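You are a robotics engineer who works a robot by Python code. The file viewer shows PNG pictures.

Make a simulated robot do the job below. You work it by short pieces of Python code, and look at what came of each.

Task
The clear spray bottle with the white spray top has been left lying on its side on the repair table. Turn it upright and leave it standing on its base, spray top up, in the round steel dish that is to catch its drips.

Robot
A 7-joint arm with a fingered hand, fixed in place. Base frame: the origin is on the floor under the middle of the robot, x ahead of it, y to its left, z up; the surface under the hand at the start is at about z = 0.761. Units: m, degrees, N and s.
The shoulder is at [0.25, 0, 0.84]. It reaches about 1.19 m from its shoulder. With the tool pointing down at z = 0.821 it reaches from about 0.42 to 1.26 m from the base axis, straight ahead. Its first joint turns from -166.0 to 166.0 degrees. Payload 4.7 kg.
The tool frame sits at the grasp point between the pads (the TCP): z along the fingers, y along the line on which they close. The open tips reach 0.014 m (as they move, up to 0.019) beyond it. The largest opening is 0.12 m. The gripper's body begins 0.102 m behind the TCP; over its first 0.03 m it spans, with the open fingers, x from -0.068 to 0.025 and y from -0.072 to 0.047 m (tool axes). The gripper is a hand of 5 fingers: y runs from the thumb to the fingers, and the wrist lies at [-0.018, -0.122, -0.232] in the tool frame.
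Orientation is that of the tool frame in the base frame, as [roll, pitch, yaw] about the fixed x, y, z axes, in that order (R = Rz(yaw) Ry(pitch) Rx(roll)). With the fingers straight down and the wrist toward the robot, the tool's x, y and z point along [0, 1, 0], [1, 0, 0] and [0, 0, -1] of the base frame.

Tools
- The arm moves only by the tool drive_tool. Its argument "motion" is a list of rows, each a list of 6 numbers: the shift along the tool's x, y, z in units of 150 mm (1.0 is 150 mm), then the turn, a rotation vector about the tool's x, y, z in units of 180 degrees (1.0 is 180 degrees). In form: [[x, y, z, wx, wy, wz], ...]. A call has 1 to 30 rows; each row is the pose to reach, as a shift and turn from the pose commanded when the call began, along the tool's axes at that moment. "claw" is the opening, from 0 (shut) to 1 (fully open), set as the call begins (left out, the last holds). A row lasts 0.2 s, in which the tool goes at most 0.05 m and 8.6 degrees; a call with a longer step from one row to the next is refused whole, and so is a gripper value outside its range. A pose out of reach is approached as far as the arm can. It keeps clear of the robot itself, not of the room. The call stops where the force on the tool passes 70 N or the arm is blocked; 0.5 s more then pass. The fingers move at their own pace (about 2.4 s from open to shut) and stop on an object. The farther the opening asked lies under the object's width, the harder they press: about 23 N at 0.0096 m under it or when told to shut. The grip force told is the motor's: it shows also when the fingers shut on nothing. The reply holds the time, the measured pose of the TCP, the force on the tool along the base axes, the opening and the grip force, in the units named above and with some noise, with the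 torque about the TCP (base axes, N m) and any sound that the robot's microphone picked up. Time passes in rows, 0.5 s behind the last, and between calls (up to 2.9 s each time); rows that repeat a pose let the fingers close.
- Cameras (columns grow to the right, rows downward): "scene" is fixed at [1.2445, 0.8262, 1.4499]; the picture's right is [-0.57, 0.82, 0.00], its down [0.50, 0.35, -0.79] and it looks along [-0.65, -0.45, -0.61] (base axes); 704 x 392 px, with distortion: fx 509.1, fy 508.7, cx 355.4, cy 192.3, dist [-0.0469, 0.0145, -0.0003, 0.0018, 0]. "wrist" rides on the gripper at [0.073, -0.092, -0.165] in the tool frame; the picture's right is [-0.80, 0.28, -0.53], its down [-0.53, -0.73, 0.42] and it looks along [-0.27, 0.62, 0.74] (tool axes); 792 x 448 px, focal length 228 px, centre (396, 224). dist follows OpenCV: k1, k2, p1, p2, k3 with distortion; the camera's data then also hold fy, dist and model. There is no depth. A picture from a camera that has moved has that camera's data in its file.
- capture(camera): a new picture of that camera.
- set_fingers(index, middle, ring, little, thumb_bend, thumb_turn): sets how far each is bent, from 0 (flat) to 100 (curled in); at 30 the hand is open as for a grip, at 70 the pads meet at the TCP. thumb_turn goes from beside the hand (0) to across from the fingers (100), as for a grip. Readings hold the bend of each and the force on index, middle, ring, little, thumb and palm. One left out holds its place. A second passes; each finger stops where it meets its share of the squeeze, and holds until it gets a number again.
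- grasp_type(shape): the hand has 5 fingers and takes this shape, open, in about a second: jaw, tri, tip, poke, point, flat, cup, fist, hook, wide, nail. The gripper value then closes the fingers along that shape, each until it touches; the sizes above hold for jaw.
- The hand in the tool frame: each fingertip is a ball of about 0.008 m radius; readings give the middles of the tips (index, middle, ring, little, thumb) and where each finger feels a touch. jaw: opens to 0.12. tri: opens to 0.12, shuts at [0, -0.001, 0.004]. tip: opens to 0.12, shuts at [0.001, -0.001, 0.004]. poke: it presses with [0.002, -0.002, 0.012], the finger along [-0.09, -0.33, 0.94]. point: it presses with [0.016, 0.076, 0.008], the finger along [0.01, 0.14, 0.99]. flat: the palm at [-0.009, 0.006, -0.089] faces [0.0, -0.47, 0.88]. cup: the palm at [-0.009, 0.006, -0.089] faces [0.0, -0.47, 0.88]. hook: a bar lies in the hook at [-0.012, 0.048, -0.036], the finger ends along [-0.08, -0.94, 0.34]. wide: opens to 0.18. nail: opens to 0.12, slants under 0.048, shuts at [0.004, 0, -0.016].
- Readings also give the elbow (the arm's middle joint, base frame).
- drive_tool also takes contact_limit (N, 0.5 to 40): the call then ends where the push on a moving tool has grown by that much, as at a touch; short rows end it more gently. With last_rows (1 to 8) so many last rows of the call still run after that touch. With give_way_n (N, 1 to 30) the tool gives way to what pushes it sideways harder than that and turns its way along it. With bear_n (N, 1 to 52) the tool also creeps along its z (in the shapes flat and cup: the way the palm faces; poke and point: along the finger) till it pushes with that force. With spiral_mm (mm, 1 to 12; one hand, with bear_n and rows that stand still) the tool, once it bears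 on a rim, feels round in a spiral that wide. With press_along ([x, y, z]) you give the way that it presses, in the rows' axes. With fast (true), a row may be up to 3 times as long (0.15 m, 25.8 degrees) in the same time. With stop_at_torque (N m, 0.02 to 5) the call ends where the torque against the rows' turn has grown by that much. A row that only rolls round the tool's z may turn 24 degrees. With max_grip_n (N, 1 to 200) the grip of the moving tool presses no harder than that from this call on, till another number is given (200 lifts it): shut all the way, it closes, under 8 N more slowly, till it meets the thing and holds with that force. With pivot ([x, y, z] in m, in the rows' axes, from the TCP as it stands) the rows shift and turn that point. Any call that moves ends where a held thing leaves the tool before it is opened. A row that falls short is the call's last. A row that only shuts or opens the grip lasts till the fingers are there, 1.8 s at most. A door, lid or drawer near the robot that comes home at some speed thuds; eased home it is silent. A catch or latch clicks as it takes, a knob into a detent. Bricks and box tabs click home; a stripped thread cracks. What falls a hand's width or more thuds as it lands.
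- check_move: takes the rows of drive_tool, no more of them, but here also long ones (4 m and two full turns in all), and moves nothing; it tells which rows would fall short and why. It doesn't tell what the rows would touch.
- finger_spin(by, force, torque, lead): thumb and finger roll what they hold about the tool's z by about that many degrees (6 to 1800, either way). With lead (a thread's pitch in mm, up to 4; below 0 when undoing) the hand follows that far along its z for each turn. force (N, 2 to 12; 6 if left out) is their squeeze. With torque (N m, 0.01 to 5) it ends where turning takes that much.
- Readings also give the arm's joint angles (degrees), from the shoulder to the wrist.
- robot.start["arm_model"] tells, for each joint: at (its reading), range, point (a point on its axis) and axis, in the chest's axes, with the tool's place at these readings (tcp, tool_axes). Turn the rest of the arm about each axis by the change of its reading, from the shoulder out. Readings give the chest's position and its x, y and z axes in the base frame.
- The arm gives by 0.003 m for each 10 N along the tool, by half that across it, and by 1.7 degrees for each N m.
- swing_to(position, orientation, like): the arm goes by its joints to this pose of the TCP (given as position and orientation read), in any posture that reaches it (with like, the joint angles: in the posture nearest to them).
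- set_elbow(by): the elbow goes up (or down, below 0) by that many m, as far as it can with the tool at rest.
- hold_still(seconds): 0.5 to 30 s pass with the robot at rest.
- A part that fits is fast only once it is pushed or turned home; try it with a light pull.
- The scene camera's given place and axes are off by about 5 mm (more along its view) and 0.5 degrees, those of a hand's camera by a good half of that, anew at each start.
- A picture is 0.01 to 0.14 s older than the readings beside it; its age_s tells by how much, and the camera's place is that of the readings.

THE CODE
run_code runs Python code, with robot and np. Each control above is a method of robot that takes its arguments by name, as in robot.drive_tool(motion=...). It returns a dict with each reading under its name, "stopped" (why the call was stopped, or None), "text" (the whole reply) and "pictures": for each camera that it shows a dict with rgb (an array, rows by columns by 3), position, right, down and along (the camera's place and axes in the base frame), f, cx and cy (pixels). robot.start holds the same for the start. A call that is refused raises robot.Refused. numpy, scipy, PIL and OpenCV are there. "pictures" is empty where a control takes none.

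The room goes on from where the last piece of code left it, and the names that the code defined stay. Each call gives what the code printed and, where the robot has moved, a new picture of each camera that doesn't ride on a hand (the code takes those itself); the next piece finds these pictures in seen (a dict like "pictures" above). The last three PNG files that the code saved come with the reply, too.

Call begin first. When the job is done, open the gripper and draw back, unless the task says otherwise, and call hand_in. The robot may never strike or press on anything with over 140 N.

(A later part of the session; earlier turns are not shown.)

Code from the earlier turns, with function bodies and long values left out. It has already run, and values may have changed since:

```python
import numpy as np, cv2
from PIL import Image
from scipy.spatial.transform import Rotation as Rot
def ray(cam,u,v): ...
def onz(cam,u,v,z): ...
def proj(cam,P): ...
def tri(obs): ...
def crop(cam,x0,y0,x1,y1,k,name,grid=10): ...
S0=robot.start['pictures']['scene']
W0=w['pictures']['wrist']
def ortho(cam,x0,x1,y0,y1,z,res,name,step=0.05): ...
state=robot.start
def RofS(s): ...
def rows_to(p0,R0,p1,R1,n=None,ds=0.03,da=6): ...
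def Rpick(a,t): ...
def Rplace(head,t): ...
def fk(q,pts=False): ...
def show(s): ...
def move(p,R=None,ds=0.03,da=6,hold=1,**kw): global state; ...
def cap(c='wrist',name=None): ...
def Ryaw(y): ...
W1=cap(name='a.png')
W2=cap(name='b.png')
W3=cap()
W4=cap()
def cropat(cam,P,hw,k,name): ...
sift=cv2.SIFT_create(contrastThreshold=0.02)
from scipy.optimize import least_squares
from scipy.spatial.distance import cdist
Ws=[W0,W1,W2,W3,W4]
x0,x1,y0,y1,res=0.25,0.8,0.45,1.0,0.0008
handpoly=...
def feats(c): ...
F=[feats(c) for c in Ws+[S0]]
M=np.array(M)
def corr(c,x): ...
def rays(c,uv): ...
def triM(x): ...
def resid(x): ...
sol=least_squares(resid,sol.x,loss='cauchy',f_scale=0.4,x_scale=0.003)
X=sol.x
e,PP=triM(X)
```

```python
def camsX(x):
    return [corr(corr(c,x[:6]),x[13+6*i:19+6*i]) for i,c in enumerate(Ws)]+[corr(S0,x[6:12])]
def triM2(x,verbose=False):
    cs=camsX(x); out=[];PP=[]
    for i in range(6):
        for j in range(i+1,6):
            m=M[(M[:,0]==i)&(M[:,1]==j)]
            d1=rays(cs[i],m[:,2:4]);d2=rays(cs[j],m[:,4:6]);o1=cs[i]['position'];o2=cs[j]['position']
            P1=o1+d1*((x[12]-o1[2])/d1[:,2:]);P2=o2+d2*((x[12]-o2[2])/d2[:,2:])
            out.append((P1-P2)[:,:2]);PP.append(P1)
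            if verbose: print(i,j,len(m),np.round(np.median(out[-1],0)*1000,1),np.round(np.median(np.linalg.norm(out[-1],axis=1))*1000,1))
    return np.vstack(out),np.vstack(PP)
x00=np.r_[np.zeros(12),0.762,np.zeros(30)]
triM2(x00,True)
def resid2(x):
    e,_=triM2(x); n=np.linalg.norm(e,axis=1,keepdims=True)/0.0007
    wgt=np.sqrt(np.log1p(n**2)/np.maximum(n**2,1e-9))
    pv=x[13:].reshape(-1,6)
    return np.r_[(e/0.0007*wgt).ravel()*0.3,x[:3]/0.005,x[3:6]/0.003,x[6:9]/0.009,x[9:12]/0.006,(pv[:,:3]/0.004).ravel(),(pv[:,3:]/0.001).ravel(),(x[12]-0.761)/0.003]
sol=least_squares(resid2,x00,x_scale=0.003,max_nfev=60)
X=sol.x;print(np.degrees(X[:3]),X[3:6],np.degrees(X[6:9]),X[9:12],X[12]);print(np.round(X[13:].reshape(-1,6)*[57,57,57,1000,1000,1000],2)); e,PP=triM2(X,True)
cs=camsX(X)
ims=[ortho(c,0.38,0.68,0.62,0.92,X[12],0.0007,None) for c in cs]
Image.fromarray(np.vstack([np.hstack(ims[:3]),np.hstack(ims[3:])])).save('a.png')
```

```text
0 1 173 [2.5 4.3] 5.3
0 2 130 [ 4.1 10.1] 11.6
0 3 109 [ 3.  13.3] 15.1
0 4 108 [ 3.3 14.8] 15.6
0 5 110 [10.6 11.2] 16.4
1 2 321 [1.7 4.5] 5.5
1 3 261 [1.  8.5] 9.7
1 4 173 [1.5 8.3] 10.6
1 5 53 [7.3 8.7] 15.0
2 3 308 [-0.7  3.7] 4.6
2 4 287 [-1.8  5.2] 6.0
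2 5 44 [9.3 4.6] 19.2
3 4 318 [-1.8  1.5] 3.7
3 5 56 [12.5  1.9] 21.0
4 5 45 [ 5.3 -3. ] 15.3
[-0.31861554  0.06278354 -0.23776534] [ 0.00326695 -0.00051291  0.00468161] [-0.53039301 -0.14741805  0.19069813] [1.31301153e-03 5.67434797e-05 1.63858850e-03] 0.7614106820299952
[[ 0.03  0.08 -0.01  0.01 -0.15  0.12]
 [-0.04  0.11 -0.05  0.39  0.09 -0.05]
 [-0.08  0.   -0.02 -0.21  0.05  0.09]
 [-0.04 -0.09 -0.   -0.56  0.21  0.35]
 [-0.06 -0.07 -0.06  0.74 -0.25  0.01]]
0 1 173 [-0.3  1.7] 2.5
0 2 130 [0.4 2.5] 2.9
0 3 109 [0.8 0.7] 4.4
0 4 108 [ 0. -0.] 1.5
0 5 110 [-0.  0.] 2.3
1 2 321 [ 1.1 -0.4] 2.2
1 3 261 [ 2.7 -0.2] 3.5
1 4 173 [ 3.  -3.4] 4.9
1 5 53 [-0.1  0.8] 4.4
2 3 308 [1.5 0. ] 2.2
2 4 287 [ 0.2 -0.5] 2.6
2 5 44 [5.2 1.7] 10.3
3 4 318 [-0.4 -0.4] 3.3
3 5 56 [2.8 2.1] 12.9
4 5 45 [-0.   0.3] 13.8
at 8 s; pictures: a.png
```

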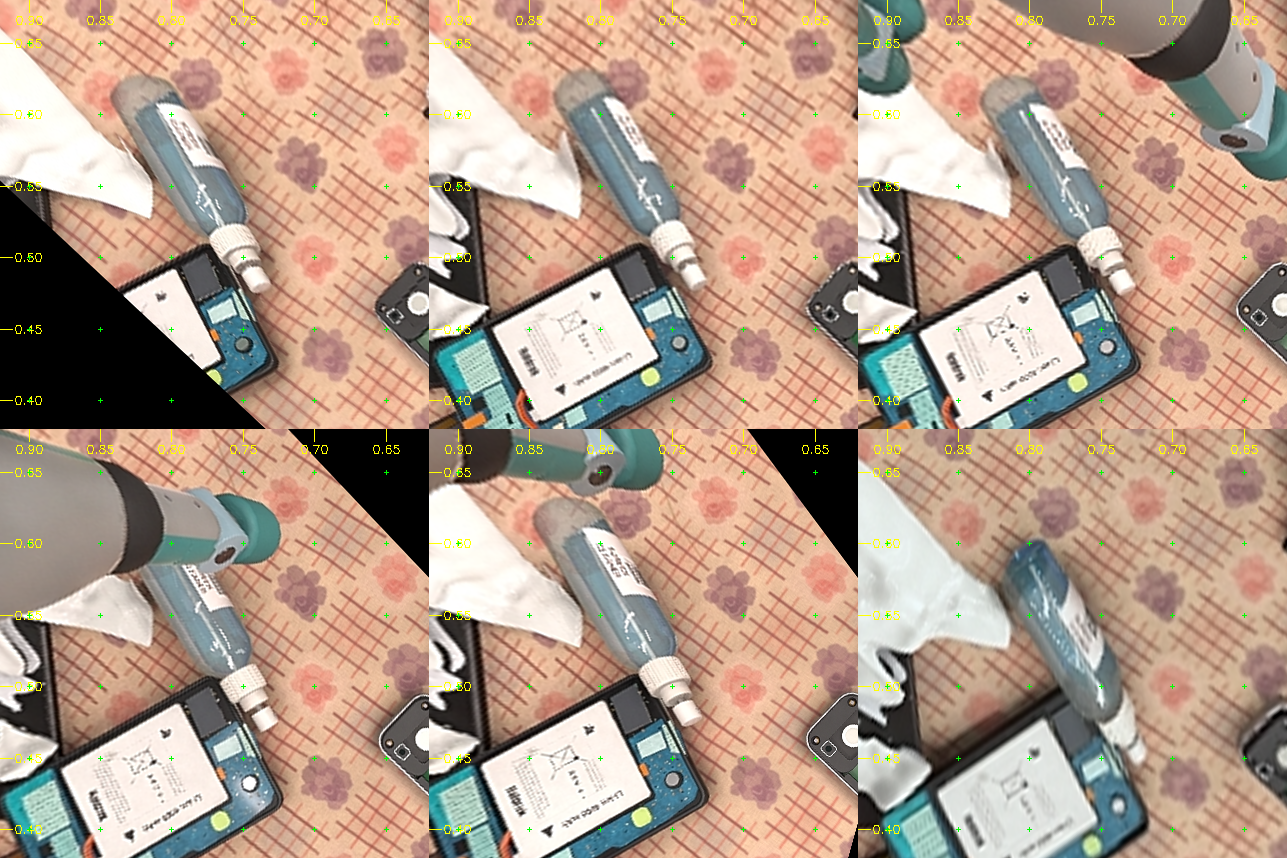

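```python
def triM3(x):
    cs=camsX(x); E=[];PP=[];ANG=[];IJ=[]
    for i in range(6):
        for j in range(i+1,6):
            m=M[(M[:,0]==i)&(M[:,1]==j)]
            d1=rays(cs[i],m[:,2:4]);d2=rays(cs[j],m[:,4:6]);o1=cs[i]['position'];o2=cs[j]['position']
            n=np.cross(d1,d2);s=np.linalg.norm(n,axis=1);b=o2-o1
            t1=np.einsum('ij,ij->i',np.cross(b,d2),n)/s**2;t2=np.einsum('ij,ij->i',np.cross(b,d1),n)/s**2
            sig=np.sqrt((t1/cs[i]['f'])**2+(t2/cs[j]['f'])**2)
            E.append((n@b)/s/sig);PP.append((o1+d1*t1[:,None]+o2+d2*t2[:,None])/2);ANG.append(sig/s);IJ+= [(i,j)]*len(m)
    return np.concatenate(E),np.vstack(PP),np.concatenate(ANG),np.array(IJ)
def resid3(x):
    e,P,sg,_=triM3(x); n=e/0.3
    r=np.sign(n)*np.sqrt(np.log1p(n**2))
    n=(P[:,2]-x[12])/(0.3*sg); r2=np.sign(n)*np.sqrt(n**2/(1+n**2/2))
    pv=x[13:].reshape(-1,6)
    return np.r_[r*0.5,r2*0.5*WP,x[:3]/0.005,x[3:6]/0.003,x[6:9]/0.009,x[9:12]/0.006,(pv[:,:3]/0.003).ravel(),(pv[:,3:]/0.0007).ravel(),(x[12]-0.761)/0.01]
WP=0
sol=least_squares(resid3,X,x_scale=0.003,max_nfev=60);X3=sol.x
e,P,sg,IJ=triM3(X3); print(np.median(np.abs(e))); g=(np.abs(e)<0.6)&(sg<0.005)
print(np.histogram(P[g,2],np.arange(0.745,0.8,0.002)))
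print(np.degrees(X3[:3]),X3[3:6],np.degrees(X3[6:9]),X3[9:12],X3[12]);print(np.round(X3[13:].reshape(-1,6)*[57,57,57,1000,1000,1000],2))
im=ortho(camsX(X3)[1],x0,x1,y0,y1,0.762,0.0006,None)
for p in P[g]:
    c=cv2.applyColorMap(np.array([[np.clip((p[2]-0.75)/0.04*255,0,255)]],np.uint8),cv2.COLORMAP_JET)[0,0][::-1]
    cv2.circle(im,(int((y1-p[1])/0.0006),int((x1-p[0])/0.0006)),3,[int(v) for v in c],-1)
Image.fromarray(im).save('a.png')
```

```text
0.08451462721602399
(array([  0,   0,   1,   0,   0,   1,   1, 192,  43,  14,  19,  41,  14,
        11,  17,  14,   4,   2,   5,  10,   7,   0,   0,   0,   0,   0,
         0]), array([0.745, 0.747, 0.749, 0.751, 0.753, 0.755, 0.757, 0.759, 0.761,
       0.763, 0.765, 0.767, 0.769, 0.771, 0.773, 0.775, 0.777, 0.779,
       0.781, 0.783, 0.785, 0.787, 0.789, 0.791, 0.793, 0.795, 0.797,
       0.799]))
[-0.26112661  0.28173479 -0.13664272] [0.00220131 0.00014657 0.00423347] [-0.43113744 -0.15171427  0.21316446] [ 0.00058498  0.00188922 -0.00152382] 0.761
[[-0.02 -0.04 -0.    0.15 -0.04 -0.02]
 [-0.09  0.08  0.03  0.17 -0.12 -0.01]
 [-0.02  0.01 -0.03 -0.36  0.03  0.1 ]
 [ 0.05 -0.04 -0.09 -0.37  0.2   0.25]
 [-0.01  0.09  0.04  0.51 -0.06 -0.08]]
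at 8 s; pictures: a.png
```

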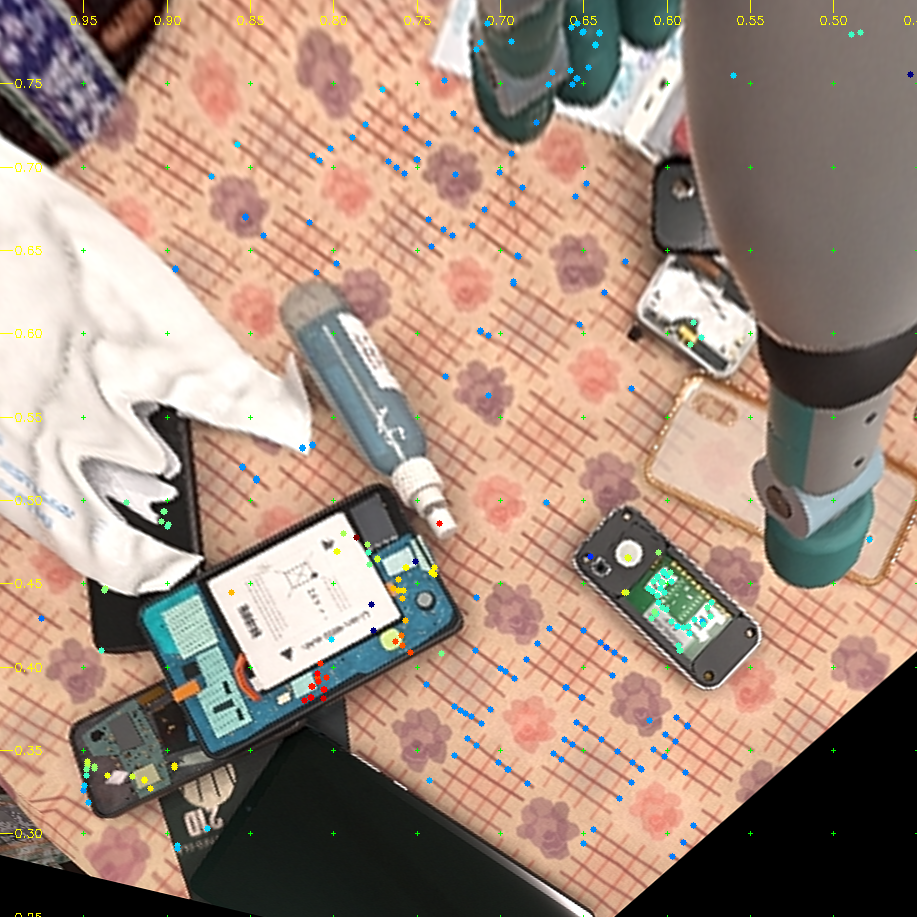

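```python
cs=camsX(X3); XW=X3[:6]
print('tip',tri([(cs[0],96,193),(cs[3],289.5,271.5),(cs[4],267.5,236.5)]))
def circles(b,ax,prof):
    ax=np.array(ax,float);ax/=np.linalg.norm(ax); u=np.cross(ax,[0,0,1.]) if abs(ax[2])<0.9 else np.cross(ax,[1.,0,0]);u/=np.linalg.norm(u);v=np.cross(ax,u)
    th=np.linspace(0,2*np.pi,48)
    return [b+ax*h+r*(np.cos(th)[:,None]*u+np.sin(th)[:,None]*v) for h,r in prof]
def overlay(c,curves,hw,k,center=None):
    if center is None: center=np.vstack(curves).mean(0)
    u,v=proj(c,center)[0]; xa=int(u-hw);ya=int(v-hw)
    Mx=np.array([[k,0,(-xa+.5)*k-.5],[0,k,(-ya+.5)*k-.5]],float)
    im=cv2.warpAffine(c['rgb'],Mx,(2*hw*k,2*hw*k),flags=cv2.INTER_CUBIC)
    for C in curves:
        q=(proj(c,C)-[xa,ya]+.5)*k-.5
        cv2.polylines(im,[np.round(q*8).astype(np.int32)],False,(0,255,0),1,cv2.LINE_AA,3)
    return im
# silhouette tangents of the body
sil=[(3,340,281.5),(3,385,305),(3,328,310.5),(3,360,329.5),(4,325,258),(4,372,298),(4,301,287.5),(4,350,324),(0,88,149),(0,105,108),(0,143,122),(0,130,163)]
def rs(x):
    p=np.array([x[0],0.766,x[2]]);d=np.array([np.cos(x[1]),np.sin(x[1]),0]);r=[]
    for i,u,v in sil:
        o,dd=ray(cs[i],u,v);n=np.cross(d,dd);n/=np.linalg.norm(n);r.append(abs((o-p)@n)-x[3])
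    return np.r_[r,(x[2]-x[3]-0.7605)*0.5]
s=least_squares(rs,[0.54,np.radians(212),0.78,0.02],x_scale=0.01);print(s.x,np.degrees(s.x[1]),np.round(s.fun*1000,1))
a=np.array([np.cos(s.x[1]),np.sin(s.x[1]),0]);pb=np.array([s.x[0],0.766,s.x[2]]);rb=s.x[3]
tip=tri([(cs[0],96,193),(cs[3],289.5,271.5),(cs[4],267.5,236.5)])[0]
T=pb+a*((tip-pb)@a); Lb=0.148; base=T-a*Lb
prof=[(0.002,rb),(0.098,rb),(Lb-0.038,0.0125),(Lb-0.023,0.0125),(Lb,0.0065)]
C=circles(base,a,prof)
ims=[overlay(c,C,60,4) for c in cs]
Image.fromarray(np.vstack([np.hstack(ims[:3]),np.hstack(ims[3:])])).save('a.png');print(base,T)
```

```text
tip (array([0.47555338, 0.72488249, 0.78465503]), [0.0012, 0.001, 0.0016])
[0.53979315 3.69216188 0.77973909 0.01879164] 211.54529281179802 [-1.7 -0.6 -1.9  1.1 -0.3  0.5 -0.7  1.2  0.7  1.5 -0.3  0.5  0.2]
[0.60093326 0.80353322 0.77973909] [0.47480369 0.7261037  0.77973909]
at 8 s; pictures: a.png
```

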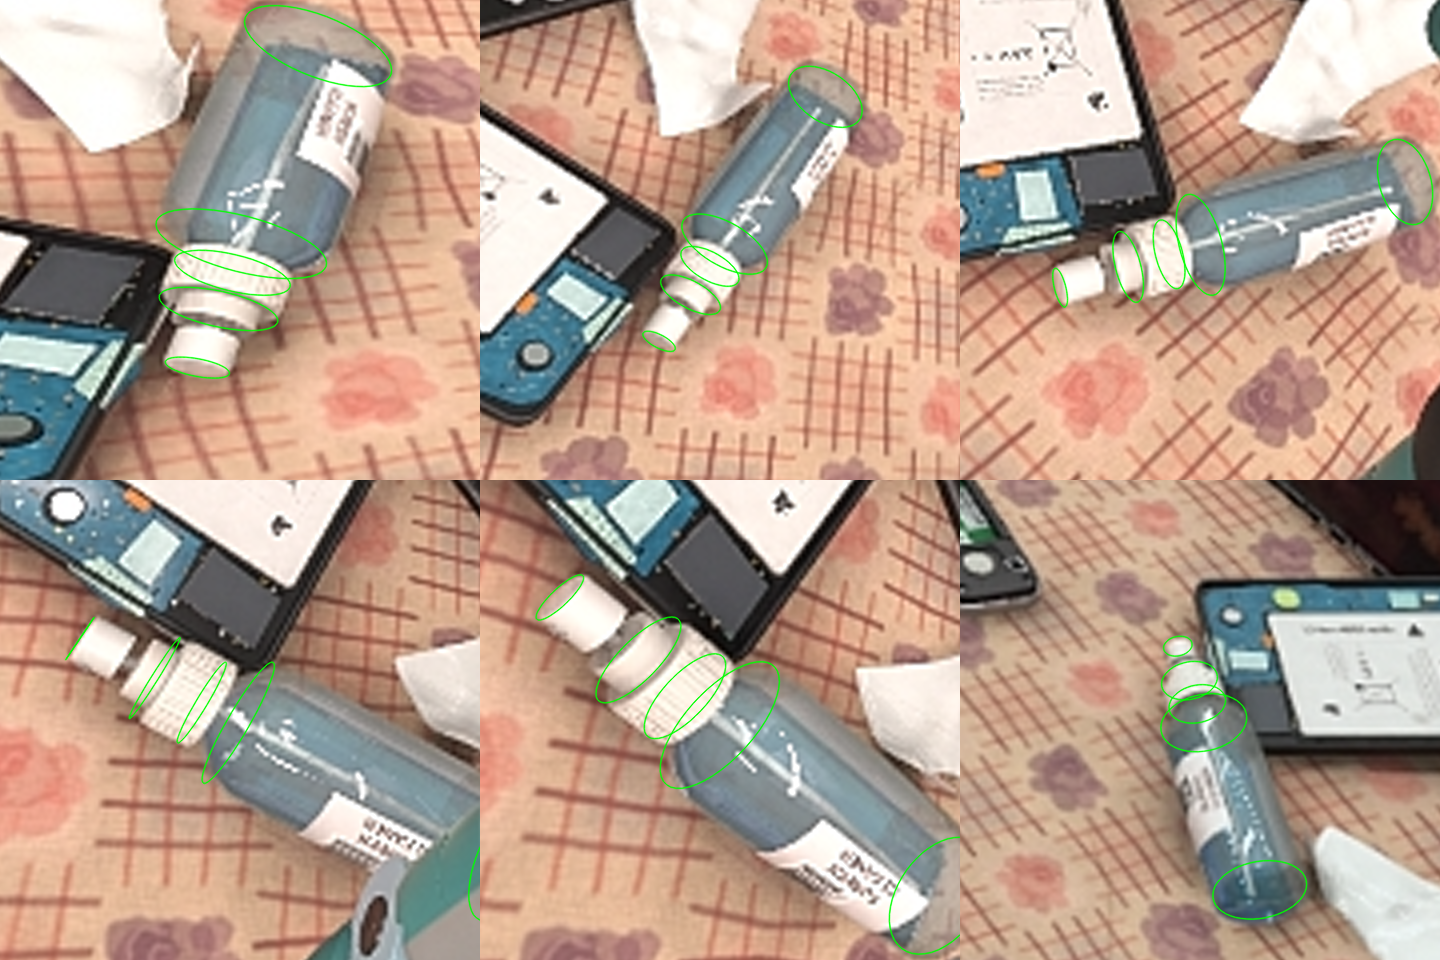

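```python
side=np.cross([0,0,-1.],a)
def bc(P): P=np.array(P)-base; return np.round([P@a,P@side,P[2]+base[2]],4)
print('tablet corner',bc(tri([(cs[3],333,280),(cs[4],312,252),(cs[0],89,166)])[0]))
print('bag tip',bc(tri([(cs[3],367.5,277),(cs[4],341.5,255),(cs[0],68.5,141)])[0]))
print('bag 2',bc(tri([(cs[5],585,293.5),(cs[0],95,114)])[0]))
move([0.53,0.74,0.95],Rpick(a,25))
def claw(v,n=5,**kw):
    global state
    state=robot.drive_tool(motion=[[0]*6]*n,claw=v,**kw); print(state['opening'],state['bend'],state['fingertips']); return state
for sh in ('jaw','tri'):
    state=robot.grasp_type(shape=sh); print(sh)
    for v in (0.6,0.32): claw(v,7)
    crop(cap('scene'),460,90,660,260,5,sh+'.png')
```

```text
tablet corner [0.0988 0.0189 0.7719]
bag tip [0.0548 0.0494 0.7604]
bag 2 [0.022  0.0269 0.7931]
{'stopped': None, 'position': [0.532, 0.7389, 0.9486], 'orientation': [179.6, 24.8, -148.2], 'contact_force': [-0.5, -0.4, -0.3], 'wrist_torque': [-0.02, 0.03, 0.02], 'opening': 0.1199, 'grip_force': 0.0, 'finger forces': [0.0, 0.0, 0.1, 0.1, 0.0, 0.0], 'joint angles': [-64.9, 15.0, 16.8, 76.2, 33.2, 36.4, -86.1], 'elbow': [0.3455, 0.2075, 1.2601]}
jaw
0.0708 [46.0, 46.0, 46.0, 46.0, 47.0, 100.0] [[0.007, 0.0445, 0.0057], [-0.0132, 0.0442, 0.0055], [-0.033, 0.0454, -0.0001], [-0.0502, 0.0468, -0.015], [-0.0005, -0.0444, 0.0033]]
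0.0371 [57.0, 57.0, 57.0, 57.0, 58.0, 100.0] [[0.0069, 0.0262, 0.0051], [-0.0129, 0.0281, 0.0054], [-0.0326, 0.0284, -0.0002], [-0.0513, 0.0305, -0.0151], [0.0002, -0.0284, 0.0034]]
tri
0.0728 [46.0, 46.0, 95.0, 96.0, 46.0, 99.0] [[0.0109, 0.0436, 0.0043], [-0.0095, 0.0444, 0.0047], [-0.0297, -0.0086, -0.0656], [-0.0431, -0.0106, -0.0737], [0.0006, -0.0456, 0.0041]]
0.0385 [57.0, 57.0, 95.0, 96.0, 57.0, 100.0] [[0.0096, 0.0276, 0.0046], [-0.0099, 0.0265, 0.0047], [-0.0291, -0.0099, -0.066], [-0.0431, -0.0106, -0.0737], [0.0006, -0.0279, 0.0033]]
at 22 s; pictures: scene, jaw.png, tri.png
```

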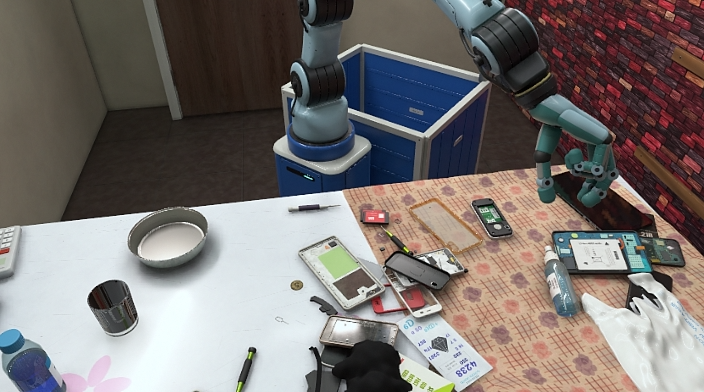

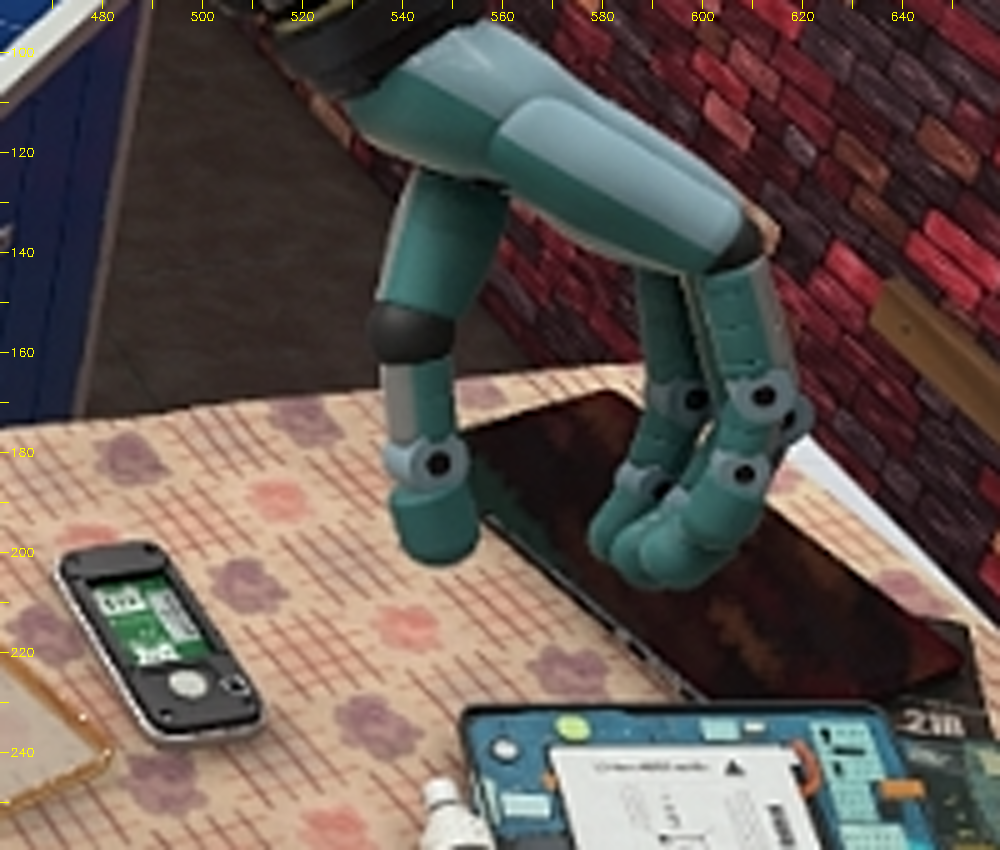

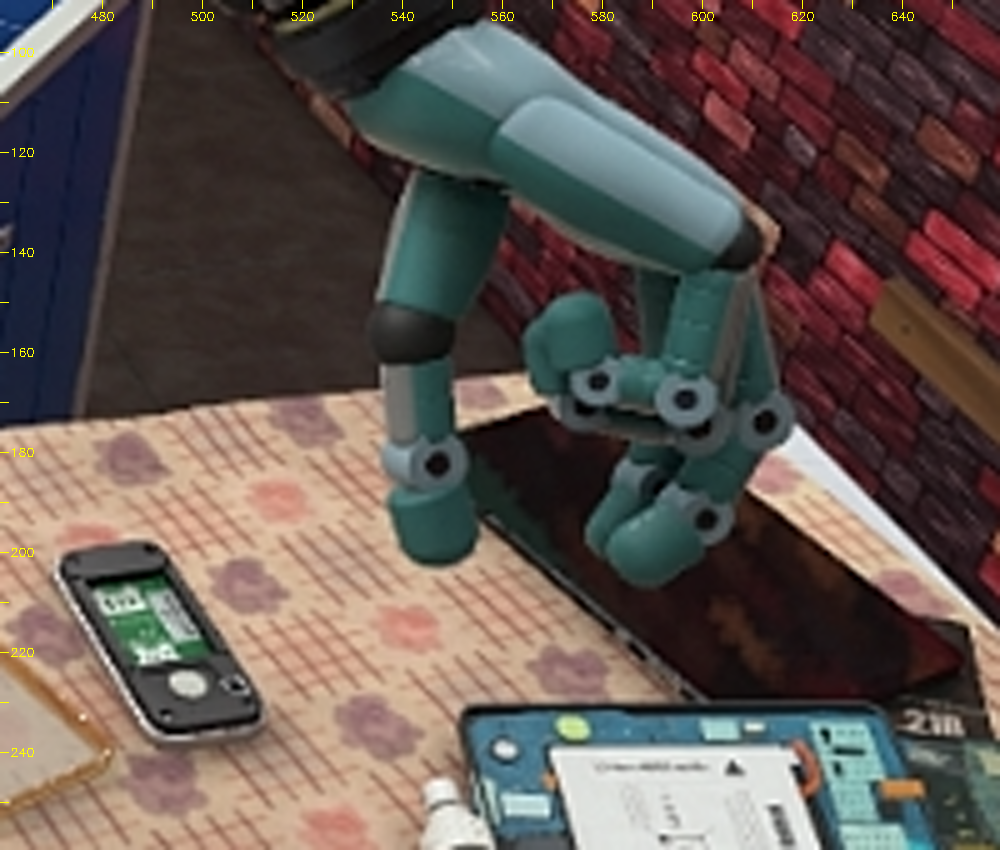

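```python
claw(0.6,5)
move([0.60,0.52,1.0],Rpick([np.cos(np.radians(150)),np.sin(np.radians(150)),0],20))
move([0.74,0.25,1.0],Rpick([np.cos(np.radians(90)),np.sin(np.radians(90)),0],20)); D0=cap()
p0=np.array(state['position']);R0=RofS(state)
for h in (30,45,60,75,90):
    r=robot.check_move(motion=rows_to(p0,R0,[0.84,0.11,0.98],Rplace(h,20),n=15)+rows_to(p0,R0,[0.855,0.11,0.83],Rplace(h,20),n=1)+rows_to(p0,R0,np.array([0.855,0.11,0.85])-0.1*Rplace(h,20)[:,2],Rplace(h,20),n=1))
    print(h,r['text'])
Image.fromarray(D0['rgb']).save('a.png')
```

```text
0.0708 [46.0, 46.0, 95.0, 96.0, 47.0, 100.0] [[0.0103, 0.0438, 0.0048], [-0.0102, 0.0442, 0.0035], [-0.0291, -0.0099, -0.066], [-0.0431, -0.0106, -0.0737], [0.0001, -0.0452, 0.0046]]
{'stopped': None, 'position': [0.5961, 0.5189, 1.0028], 'orientation': [179.6, 20.0, 149.9], 'contact_force': [-0.8, -0.2, 0.1], 'wrist_torque': [0.0, 0.04, 0.0], 'opening': 0.0708, 'grip_force': 0.1, 'finger forces': [0.0, 0.0, 0.0, 0.0, 0.0, 0.1], 'joint angles': [-62.4, -4.8, 17.2, 94.6, -28.8, 38.2, 12.9], 'elbow': [0.2837, 0.066, 1.3135]}
{'stopped': None, 'position': [0.7432, 0.2514, 1.0009], 'orientation': [179.9, 20.3, 89.9], 'contact_force': [-0.6, 0.0, -0.1], 'wrist_torque': [-0.01, -0.03, 0.0], 'opening': 0.0708, 'grip_force': 0.2, 'finger forces': [0.1, 0.0, 0.0, 0.0, 0.0, 0.0], 'joint angles': [-40.3, -5.9, 16.1, 97.4, -43.7, 60.4, 51.9], 'elbow': [0.2942, 0.0407, 1.3144]}
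30 would fall short: row 16, 17 (row 16: joint 3, 7 at its end (1 is at the shoulder); short by 0.142 m and 1.0 degrees; another posture of the arm reaches the last pose)
fingertips at the last pose, as now bent (base frame): [[0.799, 0.028, 0.89], [0.792, 0.024, 0.872], [0.703, 0.034, 0.878], [0.692, 0.029, 0.868], [0.751, 0.103, 0.881]]
45 every row is in reach
fingertips at the last pose, as now bent (base frame): [[0.822, 0.017, 0.89], [0.816, 0.012, 0.871], [0.728, -0.002, 0.878], [0.718, -0.01, 0.867], [0.756, 0.077, 0.881]]
60 every row is in reach
fingertips at the last pose, as now bent (base frame): [[0.847, 0.013, 0.89], [0.843, 0.006, 0.871], [0.761, -0.03, 0.878], [0.754, -0.04, 0.867], [0.767, 0.054, 0.881]]
75 every row is in reach
fingertips at the last pose, as now bent (base frame): [[0.872, 0.015, 0.89], [0.87, 0.007, 0.871], [0.8, -0.049, 0.878], [0.796, -0.06, 0.867], [0.785, 0.034, 0.881]]
90 every row is in reach
fingertips at the last pose, as now bent (base frame): [[0.896, 0.023, 0.89], [0.895, 0.015, 0.871], [0.842, -0.057, 0.877], [0.841, -0.069, 0.867], [0.807, 0.019, 0.881]]
at 30 s; pictures: scene, a.png
```

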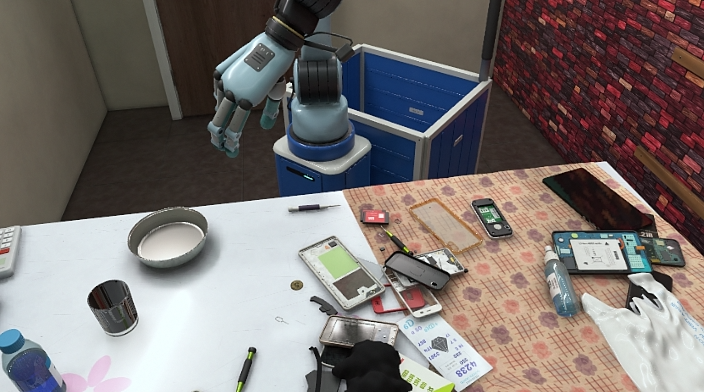

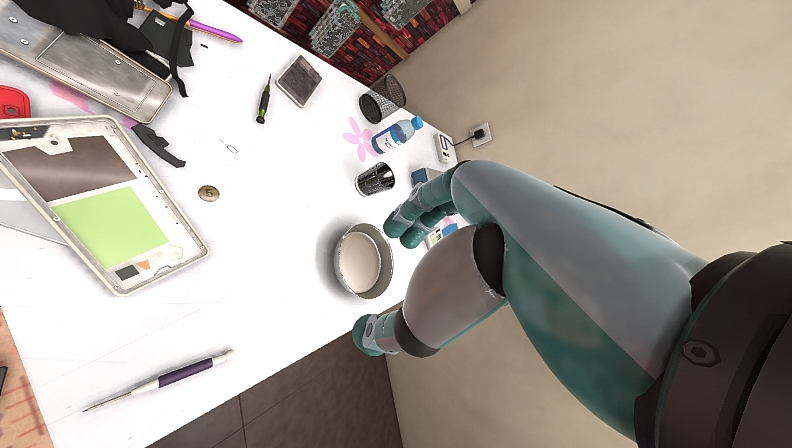

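```python
move([0.86,0.04,0.92],Ryaw(90),hold=3); D1=cap()
Dc=np.array([0.855,0.11,0.78])
D0c=corr(D0,XW);D1c=corr(D1,XW);Sc=cs[5]
Image.fromarray(D1['rgb']).save('a.png')
cropat(D0c,Dc,55,8,'b.png');cropat(D1c,Dc,120,4,'c.png')
```

```text
{'stopped': None, 'position': [0.8574, 0.0398, 0.9191], 'orientation': [-179.8, -0.1, 90.2], 'contact_force': [0.7, -0.2, -0.7], 'wrist_torque': [-0.02, 0.01, 0.02], 'opening': 0.0708, 'grip_force': 0.1, 'finger forces': [0.0, 0.0, 0.1, 0.0, 0.0, 0.0], 'joint angles': [-2.4, -4.3, 18.1, 103.4, -2.9, 26.0, 4.5], 'elbow': [0.3331, 0.0041, 1.313]}
at 32 s; pictures: scene, a.png, b.png, c.png
```

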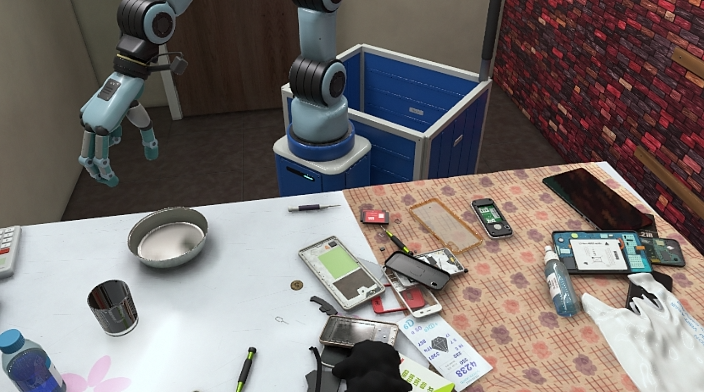

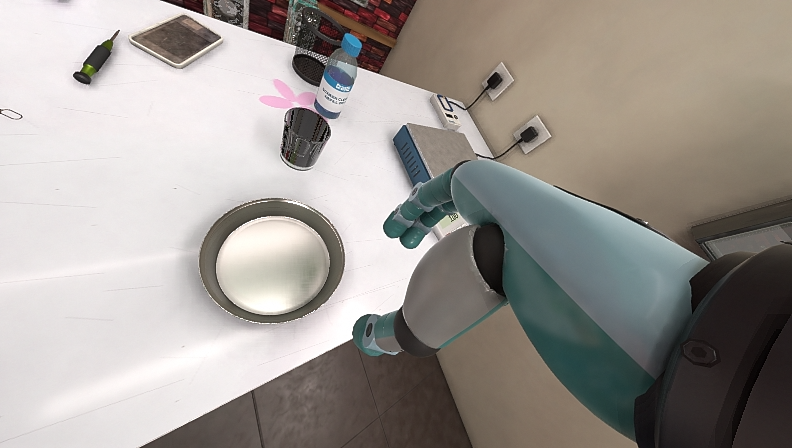

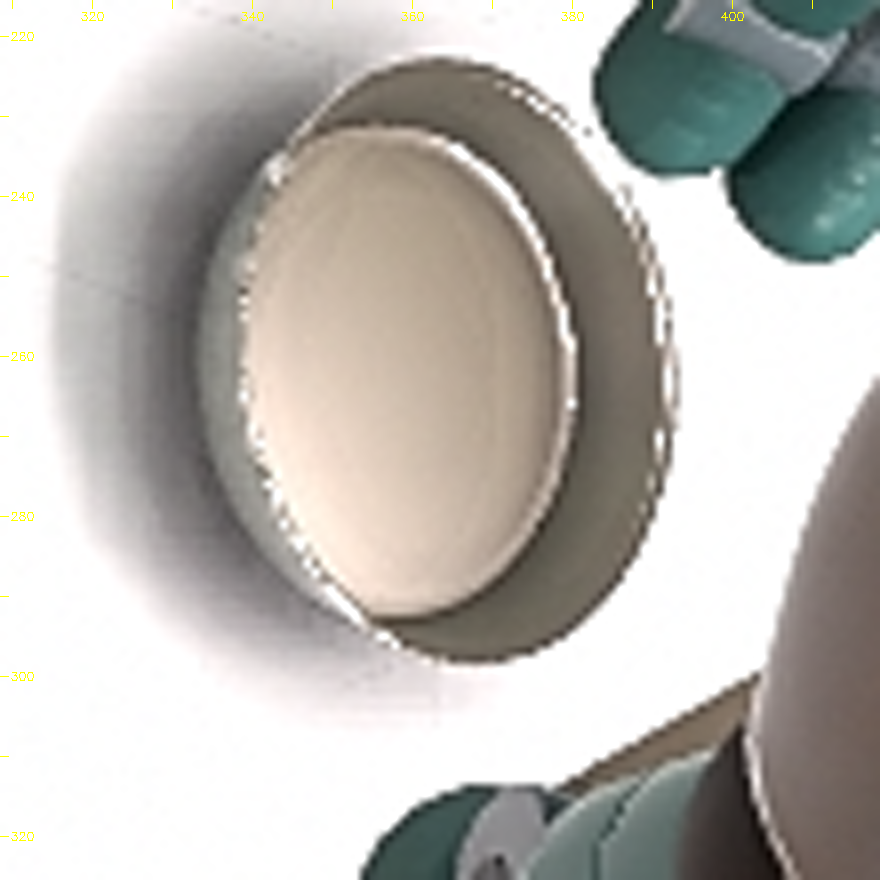

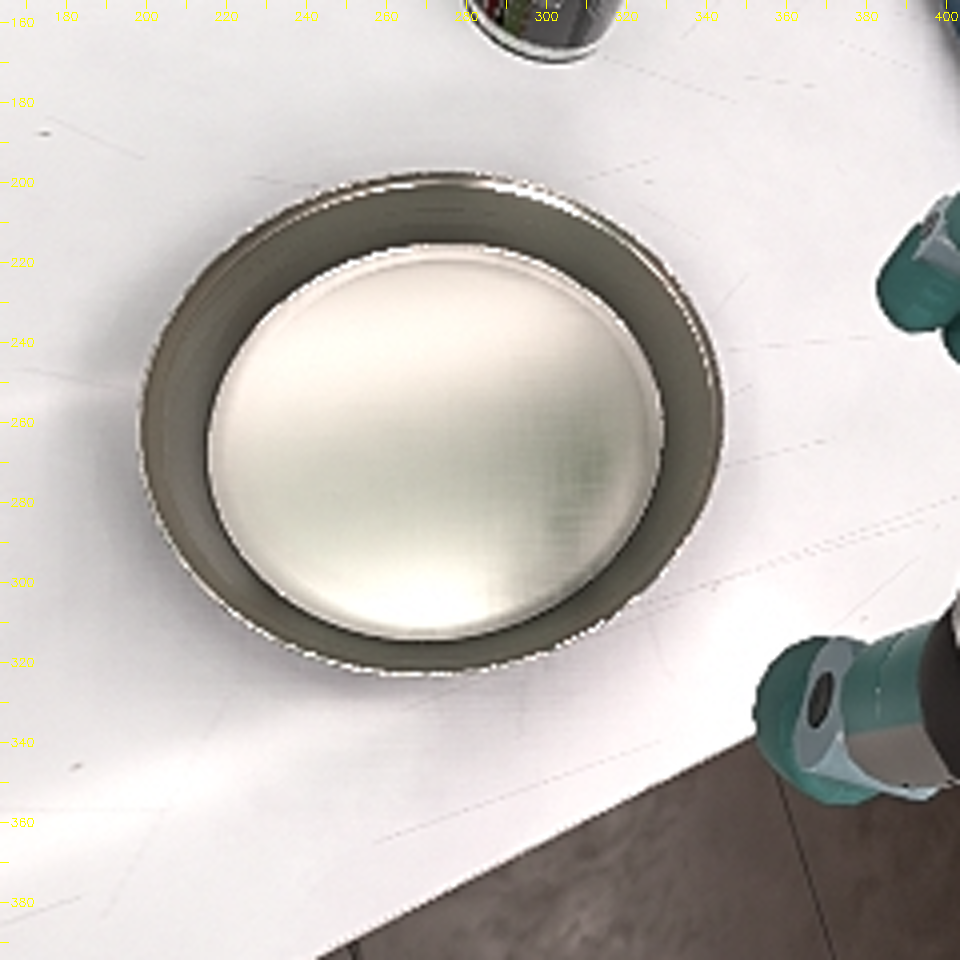

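```python
def fitc(obs,x0):
    def r(x): return [np.linalg.norm(onz(c,u,v,x[2])[:2]-x[:2])-x[3] for c,u,v in obs]
    s=least_squares(r,x0,x_scale=0.01);print(np.round(s.x,4),np.round(s.fun*1000,1));return s.x
rim=fitc([(D0c,363,222.5),(D0c,393,263),(D0c,368,298.5),(D0c,338.5,260),(D1c,274,197),(D1c,344.5,257),(D1c,268,323.5),(D1c,198,262),(Sc,127,241),(Sc,207.5,226),(Sc,179,206.5),(Sc,158,260.5)],[0.855,0.11,0.79,0.075])
flo=fitc([(D0c,355,231),(D0c,380.5,263),(D0c,358,292.5),(D1c,275,215),(D1c,329.5,262),(D1c,270,314),(D1c,215.5,268),(Sc,180,221.5),(Sc,137.3,250)],[0.855,0.11,0.765,0.065])
move([rim[0],rim[1],0.97],Ryaw(80))
move([rim[0],rim[1],0.93],Rplace(70,20),hold=3); print(state['text'])
cap(name='a.png');
```

```text
[0.8693 0.1267 0.8025 0.0747] [ 0.8 -1.9 -0.9  0.8  0.   0.8  0.  -1.3 -0.1 -0.6  2.2  0.2]
[0.87   0.1262 0.7742 0.0629] [ 0.3 -1.2 -0.2  0.4  0.8  0.1 -0.7  0.8 -0.3]
{'stopped': None, 'position': [0.866, 0.1219, 0.9682], 'orientation': [-179.9, -0.1, 79.7], 'contact_force': [-0.3, -0.6, 0.9], 'wrist_torque': [0.01, -0.01, 0.04], 'opening': 0.0708, 'grip_force': 0.0, 'finger forces': [0.0, 0.0, 0.0, 0.1, 0.0, 0.0], 'joint angles': [-14.4, -2.6, 16.5, 96.4, -23.9, 37.9, 39.4], 'elbow': [0.3351, 0.0222, 1.3099]}
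{'stopped': None, 'position': [0.8717, 0.1307, 0.9309], 'orientation': [179.3, -69.5, 70.8], 'contact_force': [1.1, 0.0, 0.0], 'wrist_torque': [0.01, 0.03, 0.01], 'opening': 0.0708, 'grip_force': 0.0, 'finger forces': [0.0, 0.1, 0.0, 0.1, 0.1, 0.1], 'joint angles': [5.1, -31.5, 69.8, 87.5, 112.1, 37.9, -51.4], 'elbow': [0.3076, -0.0058, 1.2116]}
time_s: 37.0
position: [0.8717, 0.1307, 0.9309]
orientation: [179.3, -69.5, 70.8]
contact_force: [1.1, 0.0, 0.0]
mean force: [0.08, 0.18, 0.24]
wrist_torque: [0.01, 0.03, 0.01]
opening: 0.0708
grip_force: 0.0
shape: tri
bend: [46.0, 46.0, 95.0, 96.0, 47.0, 100.0]
finger forces: [0.0, 0.1, 0.0, 0.1, 0.1, 0.1]
fingertips: [[0.0103, 0.0438, 0.0048], [-0.0102, 0.0442, 0.0035], [-0.0291, -0.0099, -0.066], [-0.0431, -0.0106, -0.0737], [0.0001, -0.0452, 0.0046]]
joint angles: [5.1, -31.5, 69.8, 87.5, 112.1, 37.9, -51.4]
elbow: [0.3076, -0.0058, 1.2116]
joints allow a turn about the tool's z of: [210.0, -170.0]
chest position: [0.2495, 0.0007, 0.8398]
chest axes: [[1.0, 0.0, -0.0001], [0.0, 1.0, 0.0], [0.0001, 0.0, 1.0]]
at 37 s; pictures: scene, a.png
```

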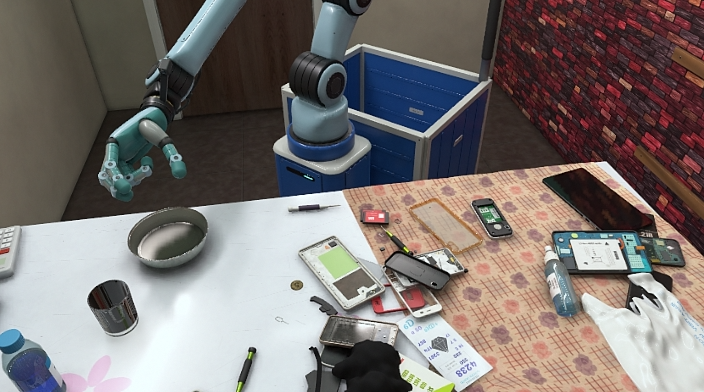

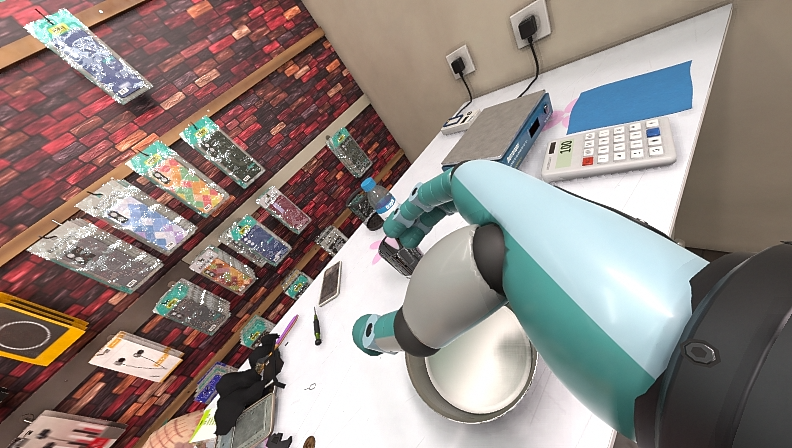

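```python
def hv(d): return np.array([np.cos(np.radians(d)),np.sin(np.radians(d)),0])
move([0.83,0.14,0.99],Ryaw(85))
move([0.62,0.50,1.0],Rpick(hv(140),15))
TT=35
Rp=Rpick(a,TT)
G=base+a*0.076; G[2]=0.7805
move(G+[0,0,0.12],Rp,hold=2)
claw(0.56,5)
move(G+[0,0,0.05],Rp,ds=0.015,hold=3)
W5=cap();S5=cap('scene')
def tipsw(s): return np.array(s['position'])+np.array(s['fingertips'])@RofS(s).T
print([bc(p) for p in tipsw(state)])
prof=[(0.001,rb),(0.088,rb),(0.106,0.012),(0.121,0.012),(Lb,0.0065)]
C=circles(base,a,prof)
Image.fromarray(overlay(corr(W5,XW),C,110,4)).save('a.png')
crop(S5,480,170,640,330,6,'b.png')
```

```text
{'stopped': None, 'position': [0.8308, 0.1402, 0.9908], 'orientation': [179.8, -0.4, 84.6], 'contact_force': [0.3, -0.5, -0.1], 'wrist_torque': [0.01, 0.0, -0.01], 'opening': 0.0708, 'grip_force': 0.1, 'finger forces': [0.0, 0.1, 0.0, 0.0, 0.1, 0.1], 'joint angles': [-16.1, -6.5, 15.1, 99.7, -20.6, 38.1, 34.1], 'elbow': [0.2995, 0.0151, 1.3169]}
{'stopped': None, 'position': [0.6161, 0.499, 0.9972], 'orientation': [-179.8, 15.0, 140.4], 'contact_force': [-0.4, 0.4, 0.7], 'wrist_torque': [0.01, 0.0, -0.05], 'opening': 0.0708, 'grip_force': 0.1, 'finger forces': [0.1, 0.0, 0.0, 0.0, 0.0, 0.1], 'joint angles': [-59.5, -3.4, 15.0, 95.7, -27.5, 40.3, 20.0], 'elbow': [0.2875, 0.066, 1.3146]}
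{'stopped': None, 'position': [0.5391, 0.7622, 0.9008], 'orientation': [180.0, 35.1, -148.6], 'contact_force': [-0.2, 0.4, -0.1], 'wrist_torque': [-0.01, -0.02, 0.01], 'opening': 0.0708, 'grip_force': 0.0, 'finger forces': [0.0, 0.1, 0.0, 0.0, 0.1, 0.0], 'joint angles': [-67.1, 15.7, 18.7, 81.4, 38.9, 20.5, -97.7], 'elbow': [0.3431, 0.2185, 1.2521]}
0.0676 [47.0, 47.0, 95.0, 96.0, 47.0, 100.0] [[0.0103, 0.0418, 0.0053], [-0.0102, 0.0414, 0.0051], [-0.0291, -0.0078, -0.067], [-0.0431, -0.0106, -0.0737], [0.0004, -0.0423, 0.0045]]
{'stopped': None, 'position': [0.5355, 0.7631, 0.8324], 'orientation': [180.0, 35.1, -148.6], 'contact_force': [-0.8, -0.7, 0.6], 'wrist_torque': [-0.01, 0.01, -0.01], 'opening': 0.0676, 'grip_force': 0.0, 'finger forces': [0.0, 0.0, 0.1, 0.0, 0.0, 0.1], 'joint angles': [-67.5, 14.4, 28.2, 79.4, 52.0, 15.9, -111.3], 'elbow': [0.3492, 0.2385, 1.2266]}
[array([0.0822, 0.0416, 0.8221]), array([0.0655, 0.0411, 0.8341]), array([ 0.0917, -0.008 ,  0.9039]), array([ 0.0841, -0.0108,  0.9175]), array([ 0.0748, -0.0425,  0.8285])]
at 50 s; pictures: scene, a.png, b.png
```

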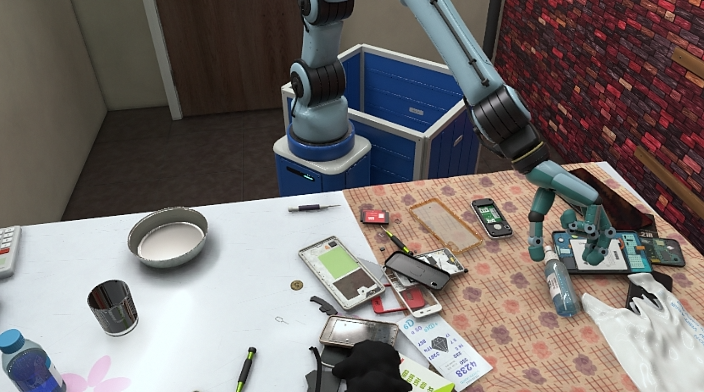

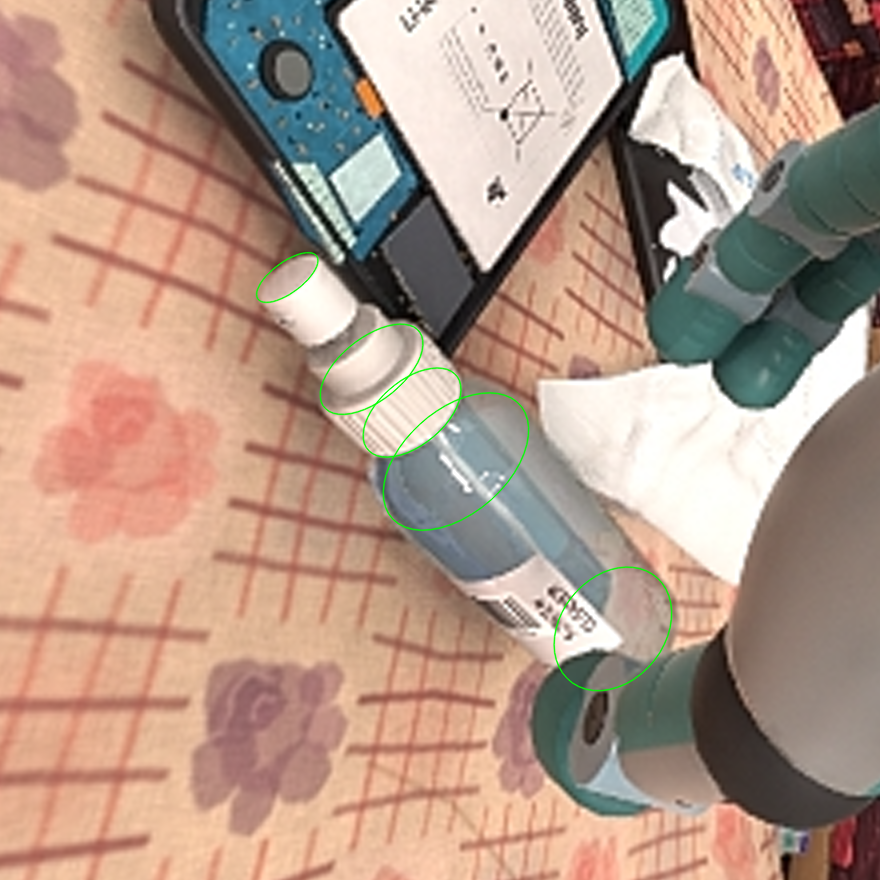

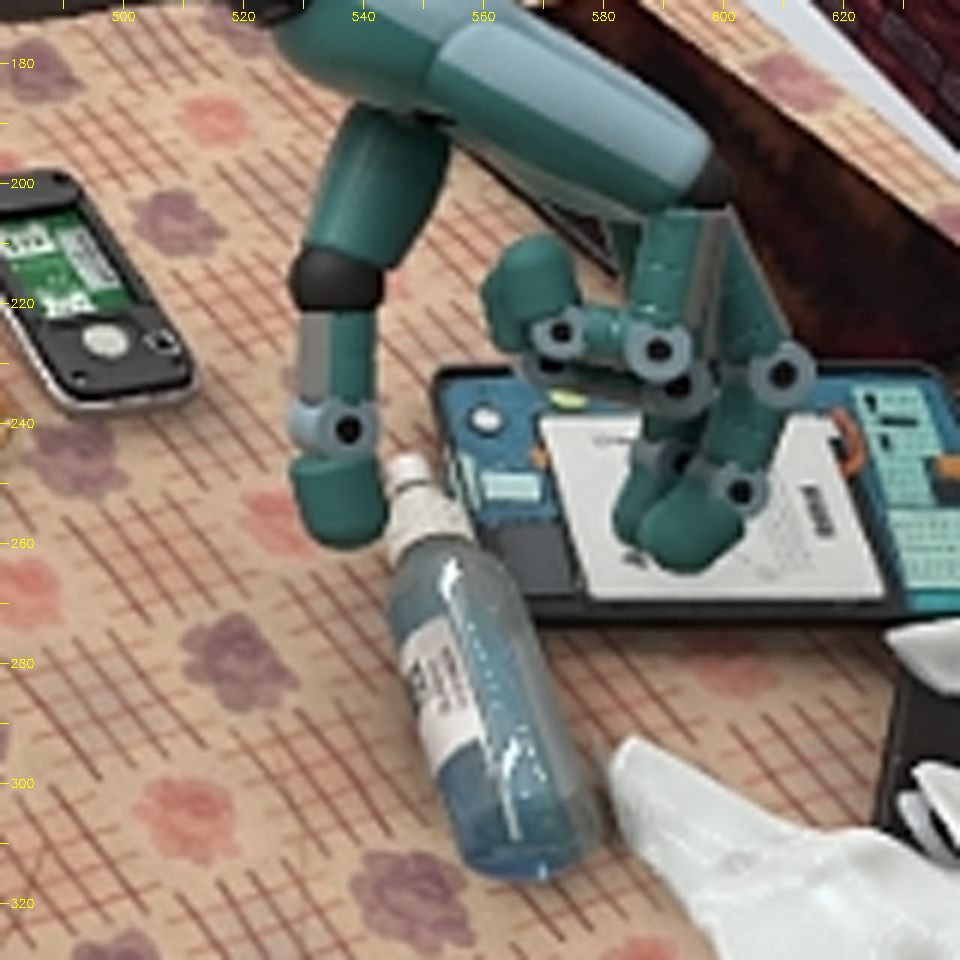

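```python
G=base+a*0.075; G[2]=0.7815
move(G,Rp,ds=0.005,hold=2,contact_limit=4)
print([bc(p) for p in tipsw(state)])
W6=cap();S6=cap('scene')
Image.fromarray(overlay(corr(W6,XW),C,110,4)).save('a.png')
crop(S6,480,170,640,330,6,'b.png')
```

```text
{'stopped': None, 'position': [0.5367, 0.766, 0.7825], 'orientation': [179.8, 35.0, -148.3], 'contact_force': [-1.1, 0.1, 0.1], 'wrist_torque': [0.0, 0.02, 0.01], 'opening': 0.0676, 'grip_force': 0.1, 'finger forces': [0.1, 0.1, 0.1, 0.0, 0.0, 0.0], 'joint angles': [-67.3, 12.8, 38.5, 73.8, 62.1, 14.8, -122.1], 'elbow': [0.3549, 0.2501, 1.1967]}
[array([0.08  , 0.0434, 0.7724]), array([0.0633, 0.0431, 0.7843]), array([ 0.0889, -0.0065,  0.8541]), array([ 0.0813, -0.0093,  0.8676]), array([ 0.0719, -0.0407,  0.7785])]
at 53 s; pictures: scene, a.png, b.png
```

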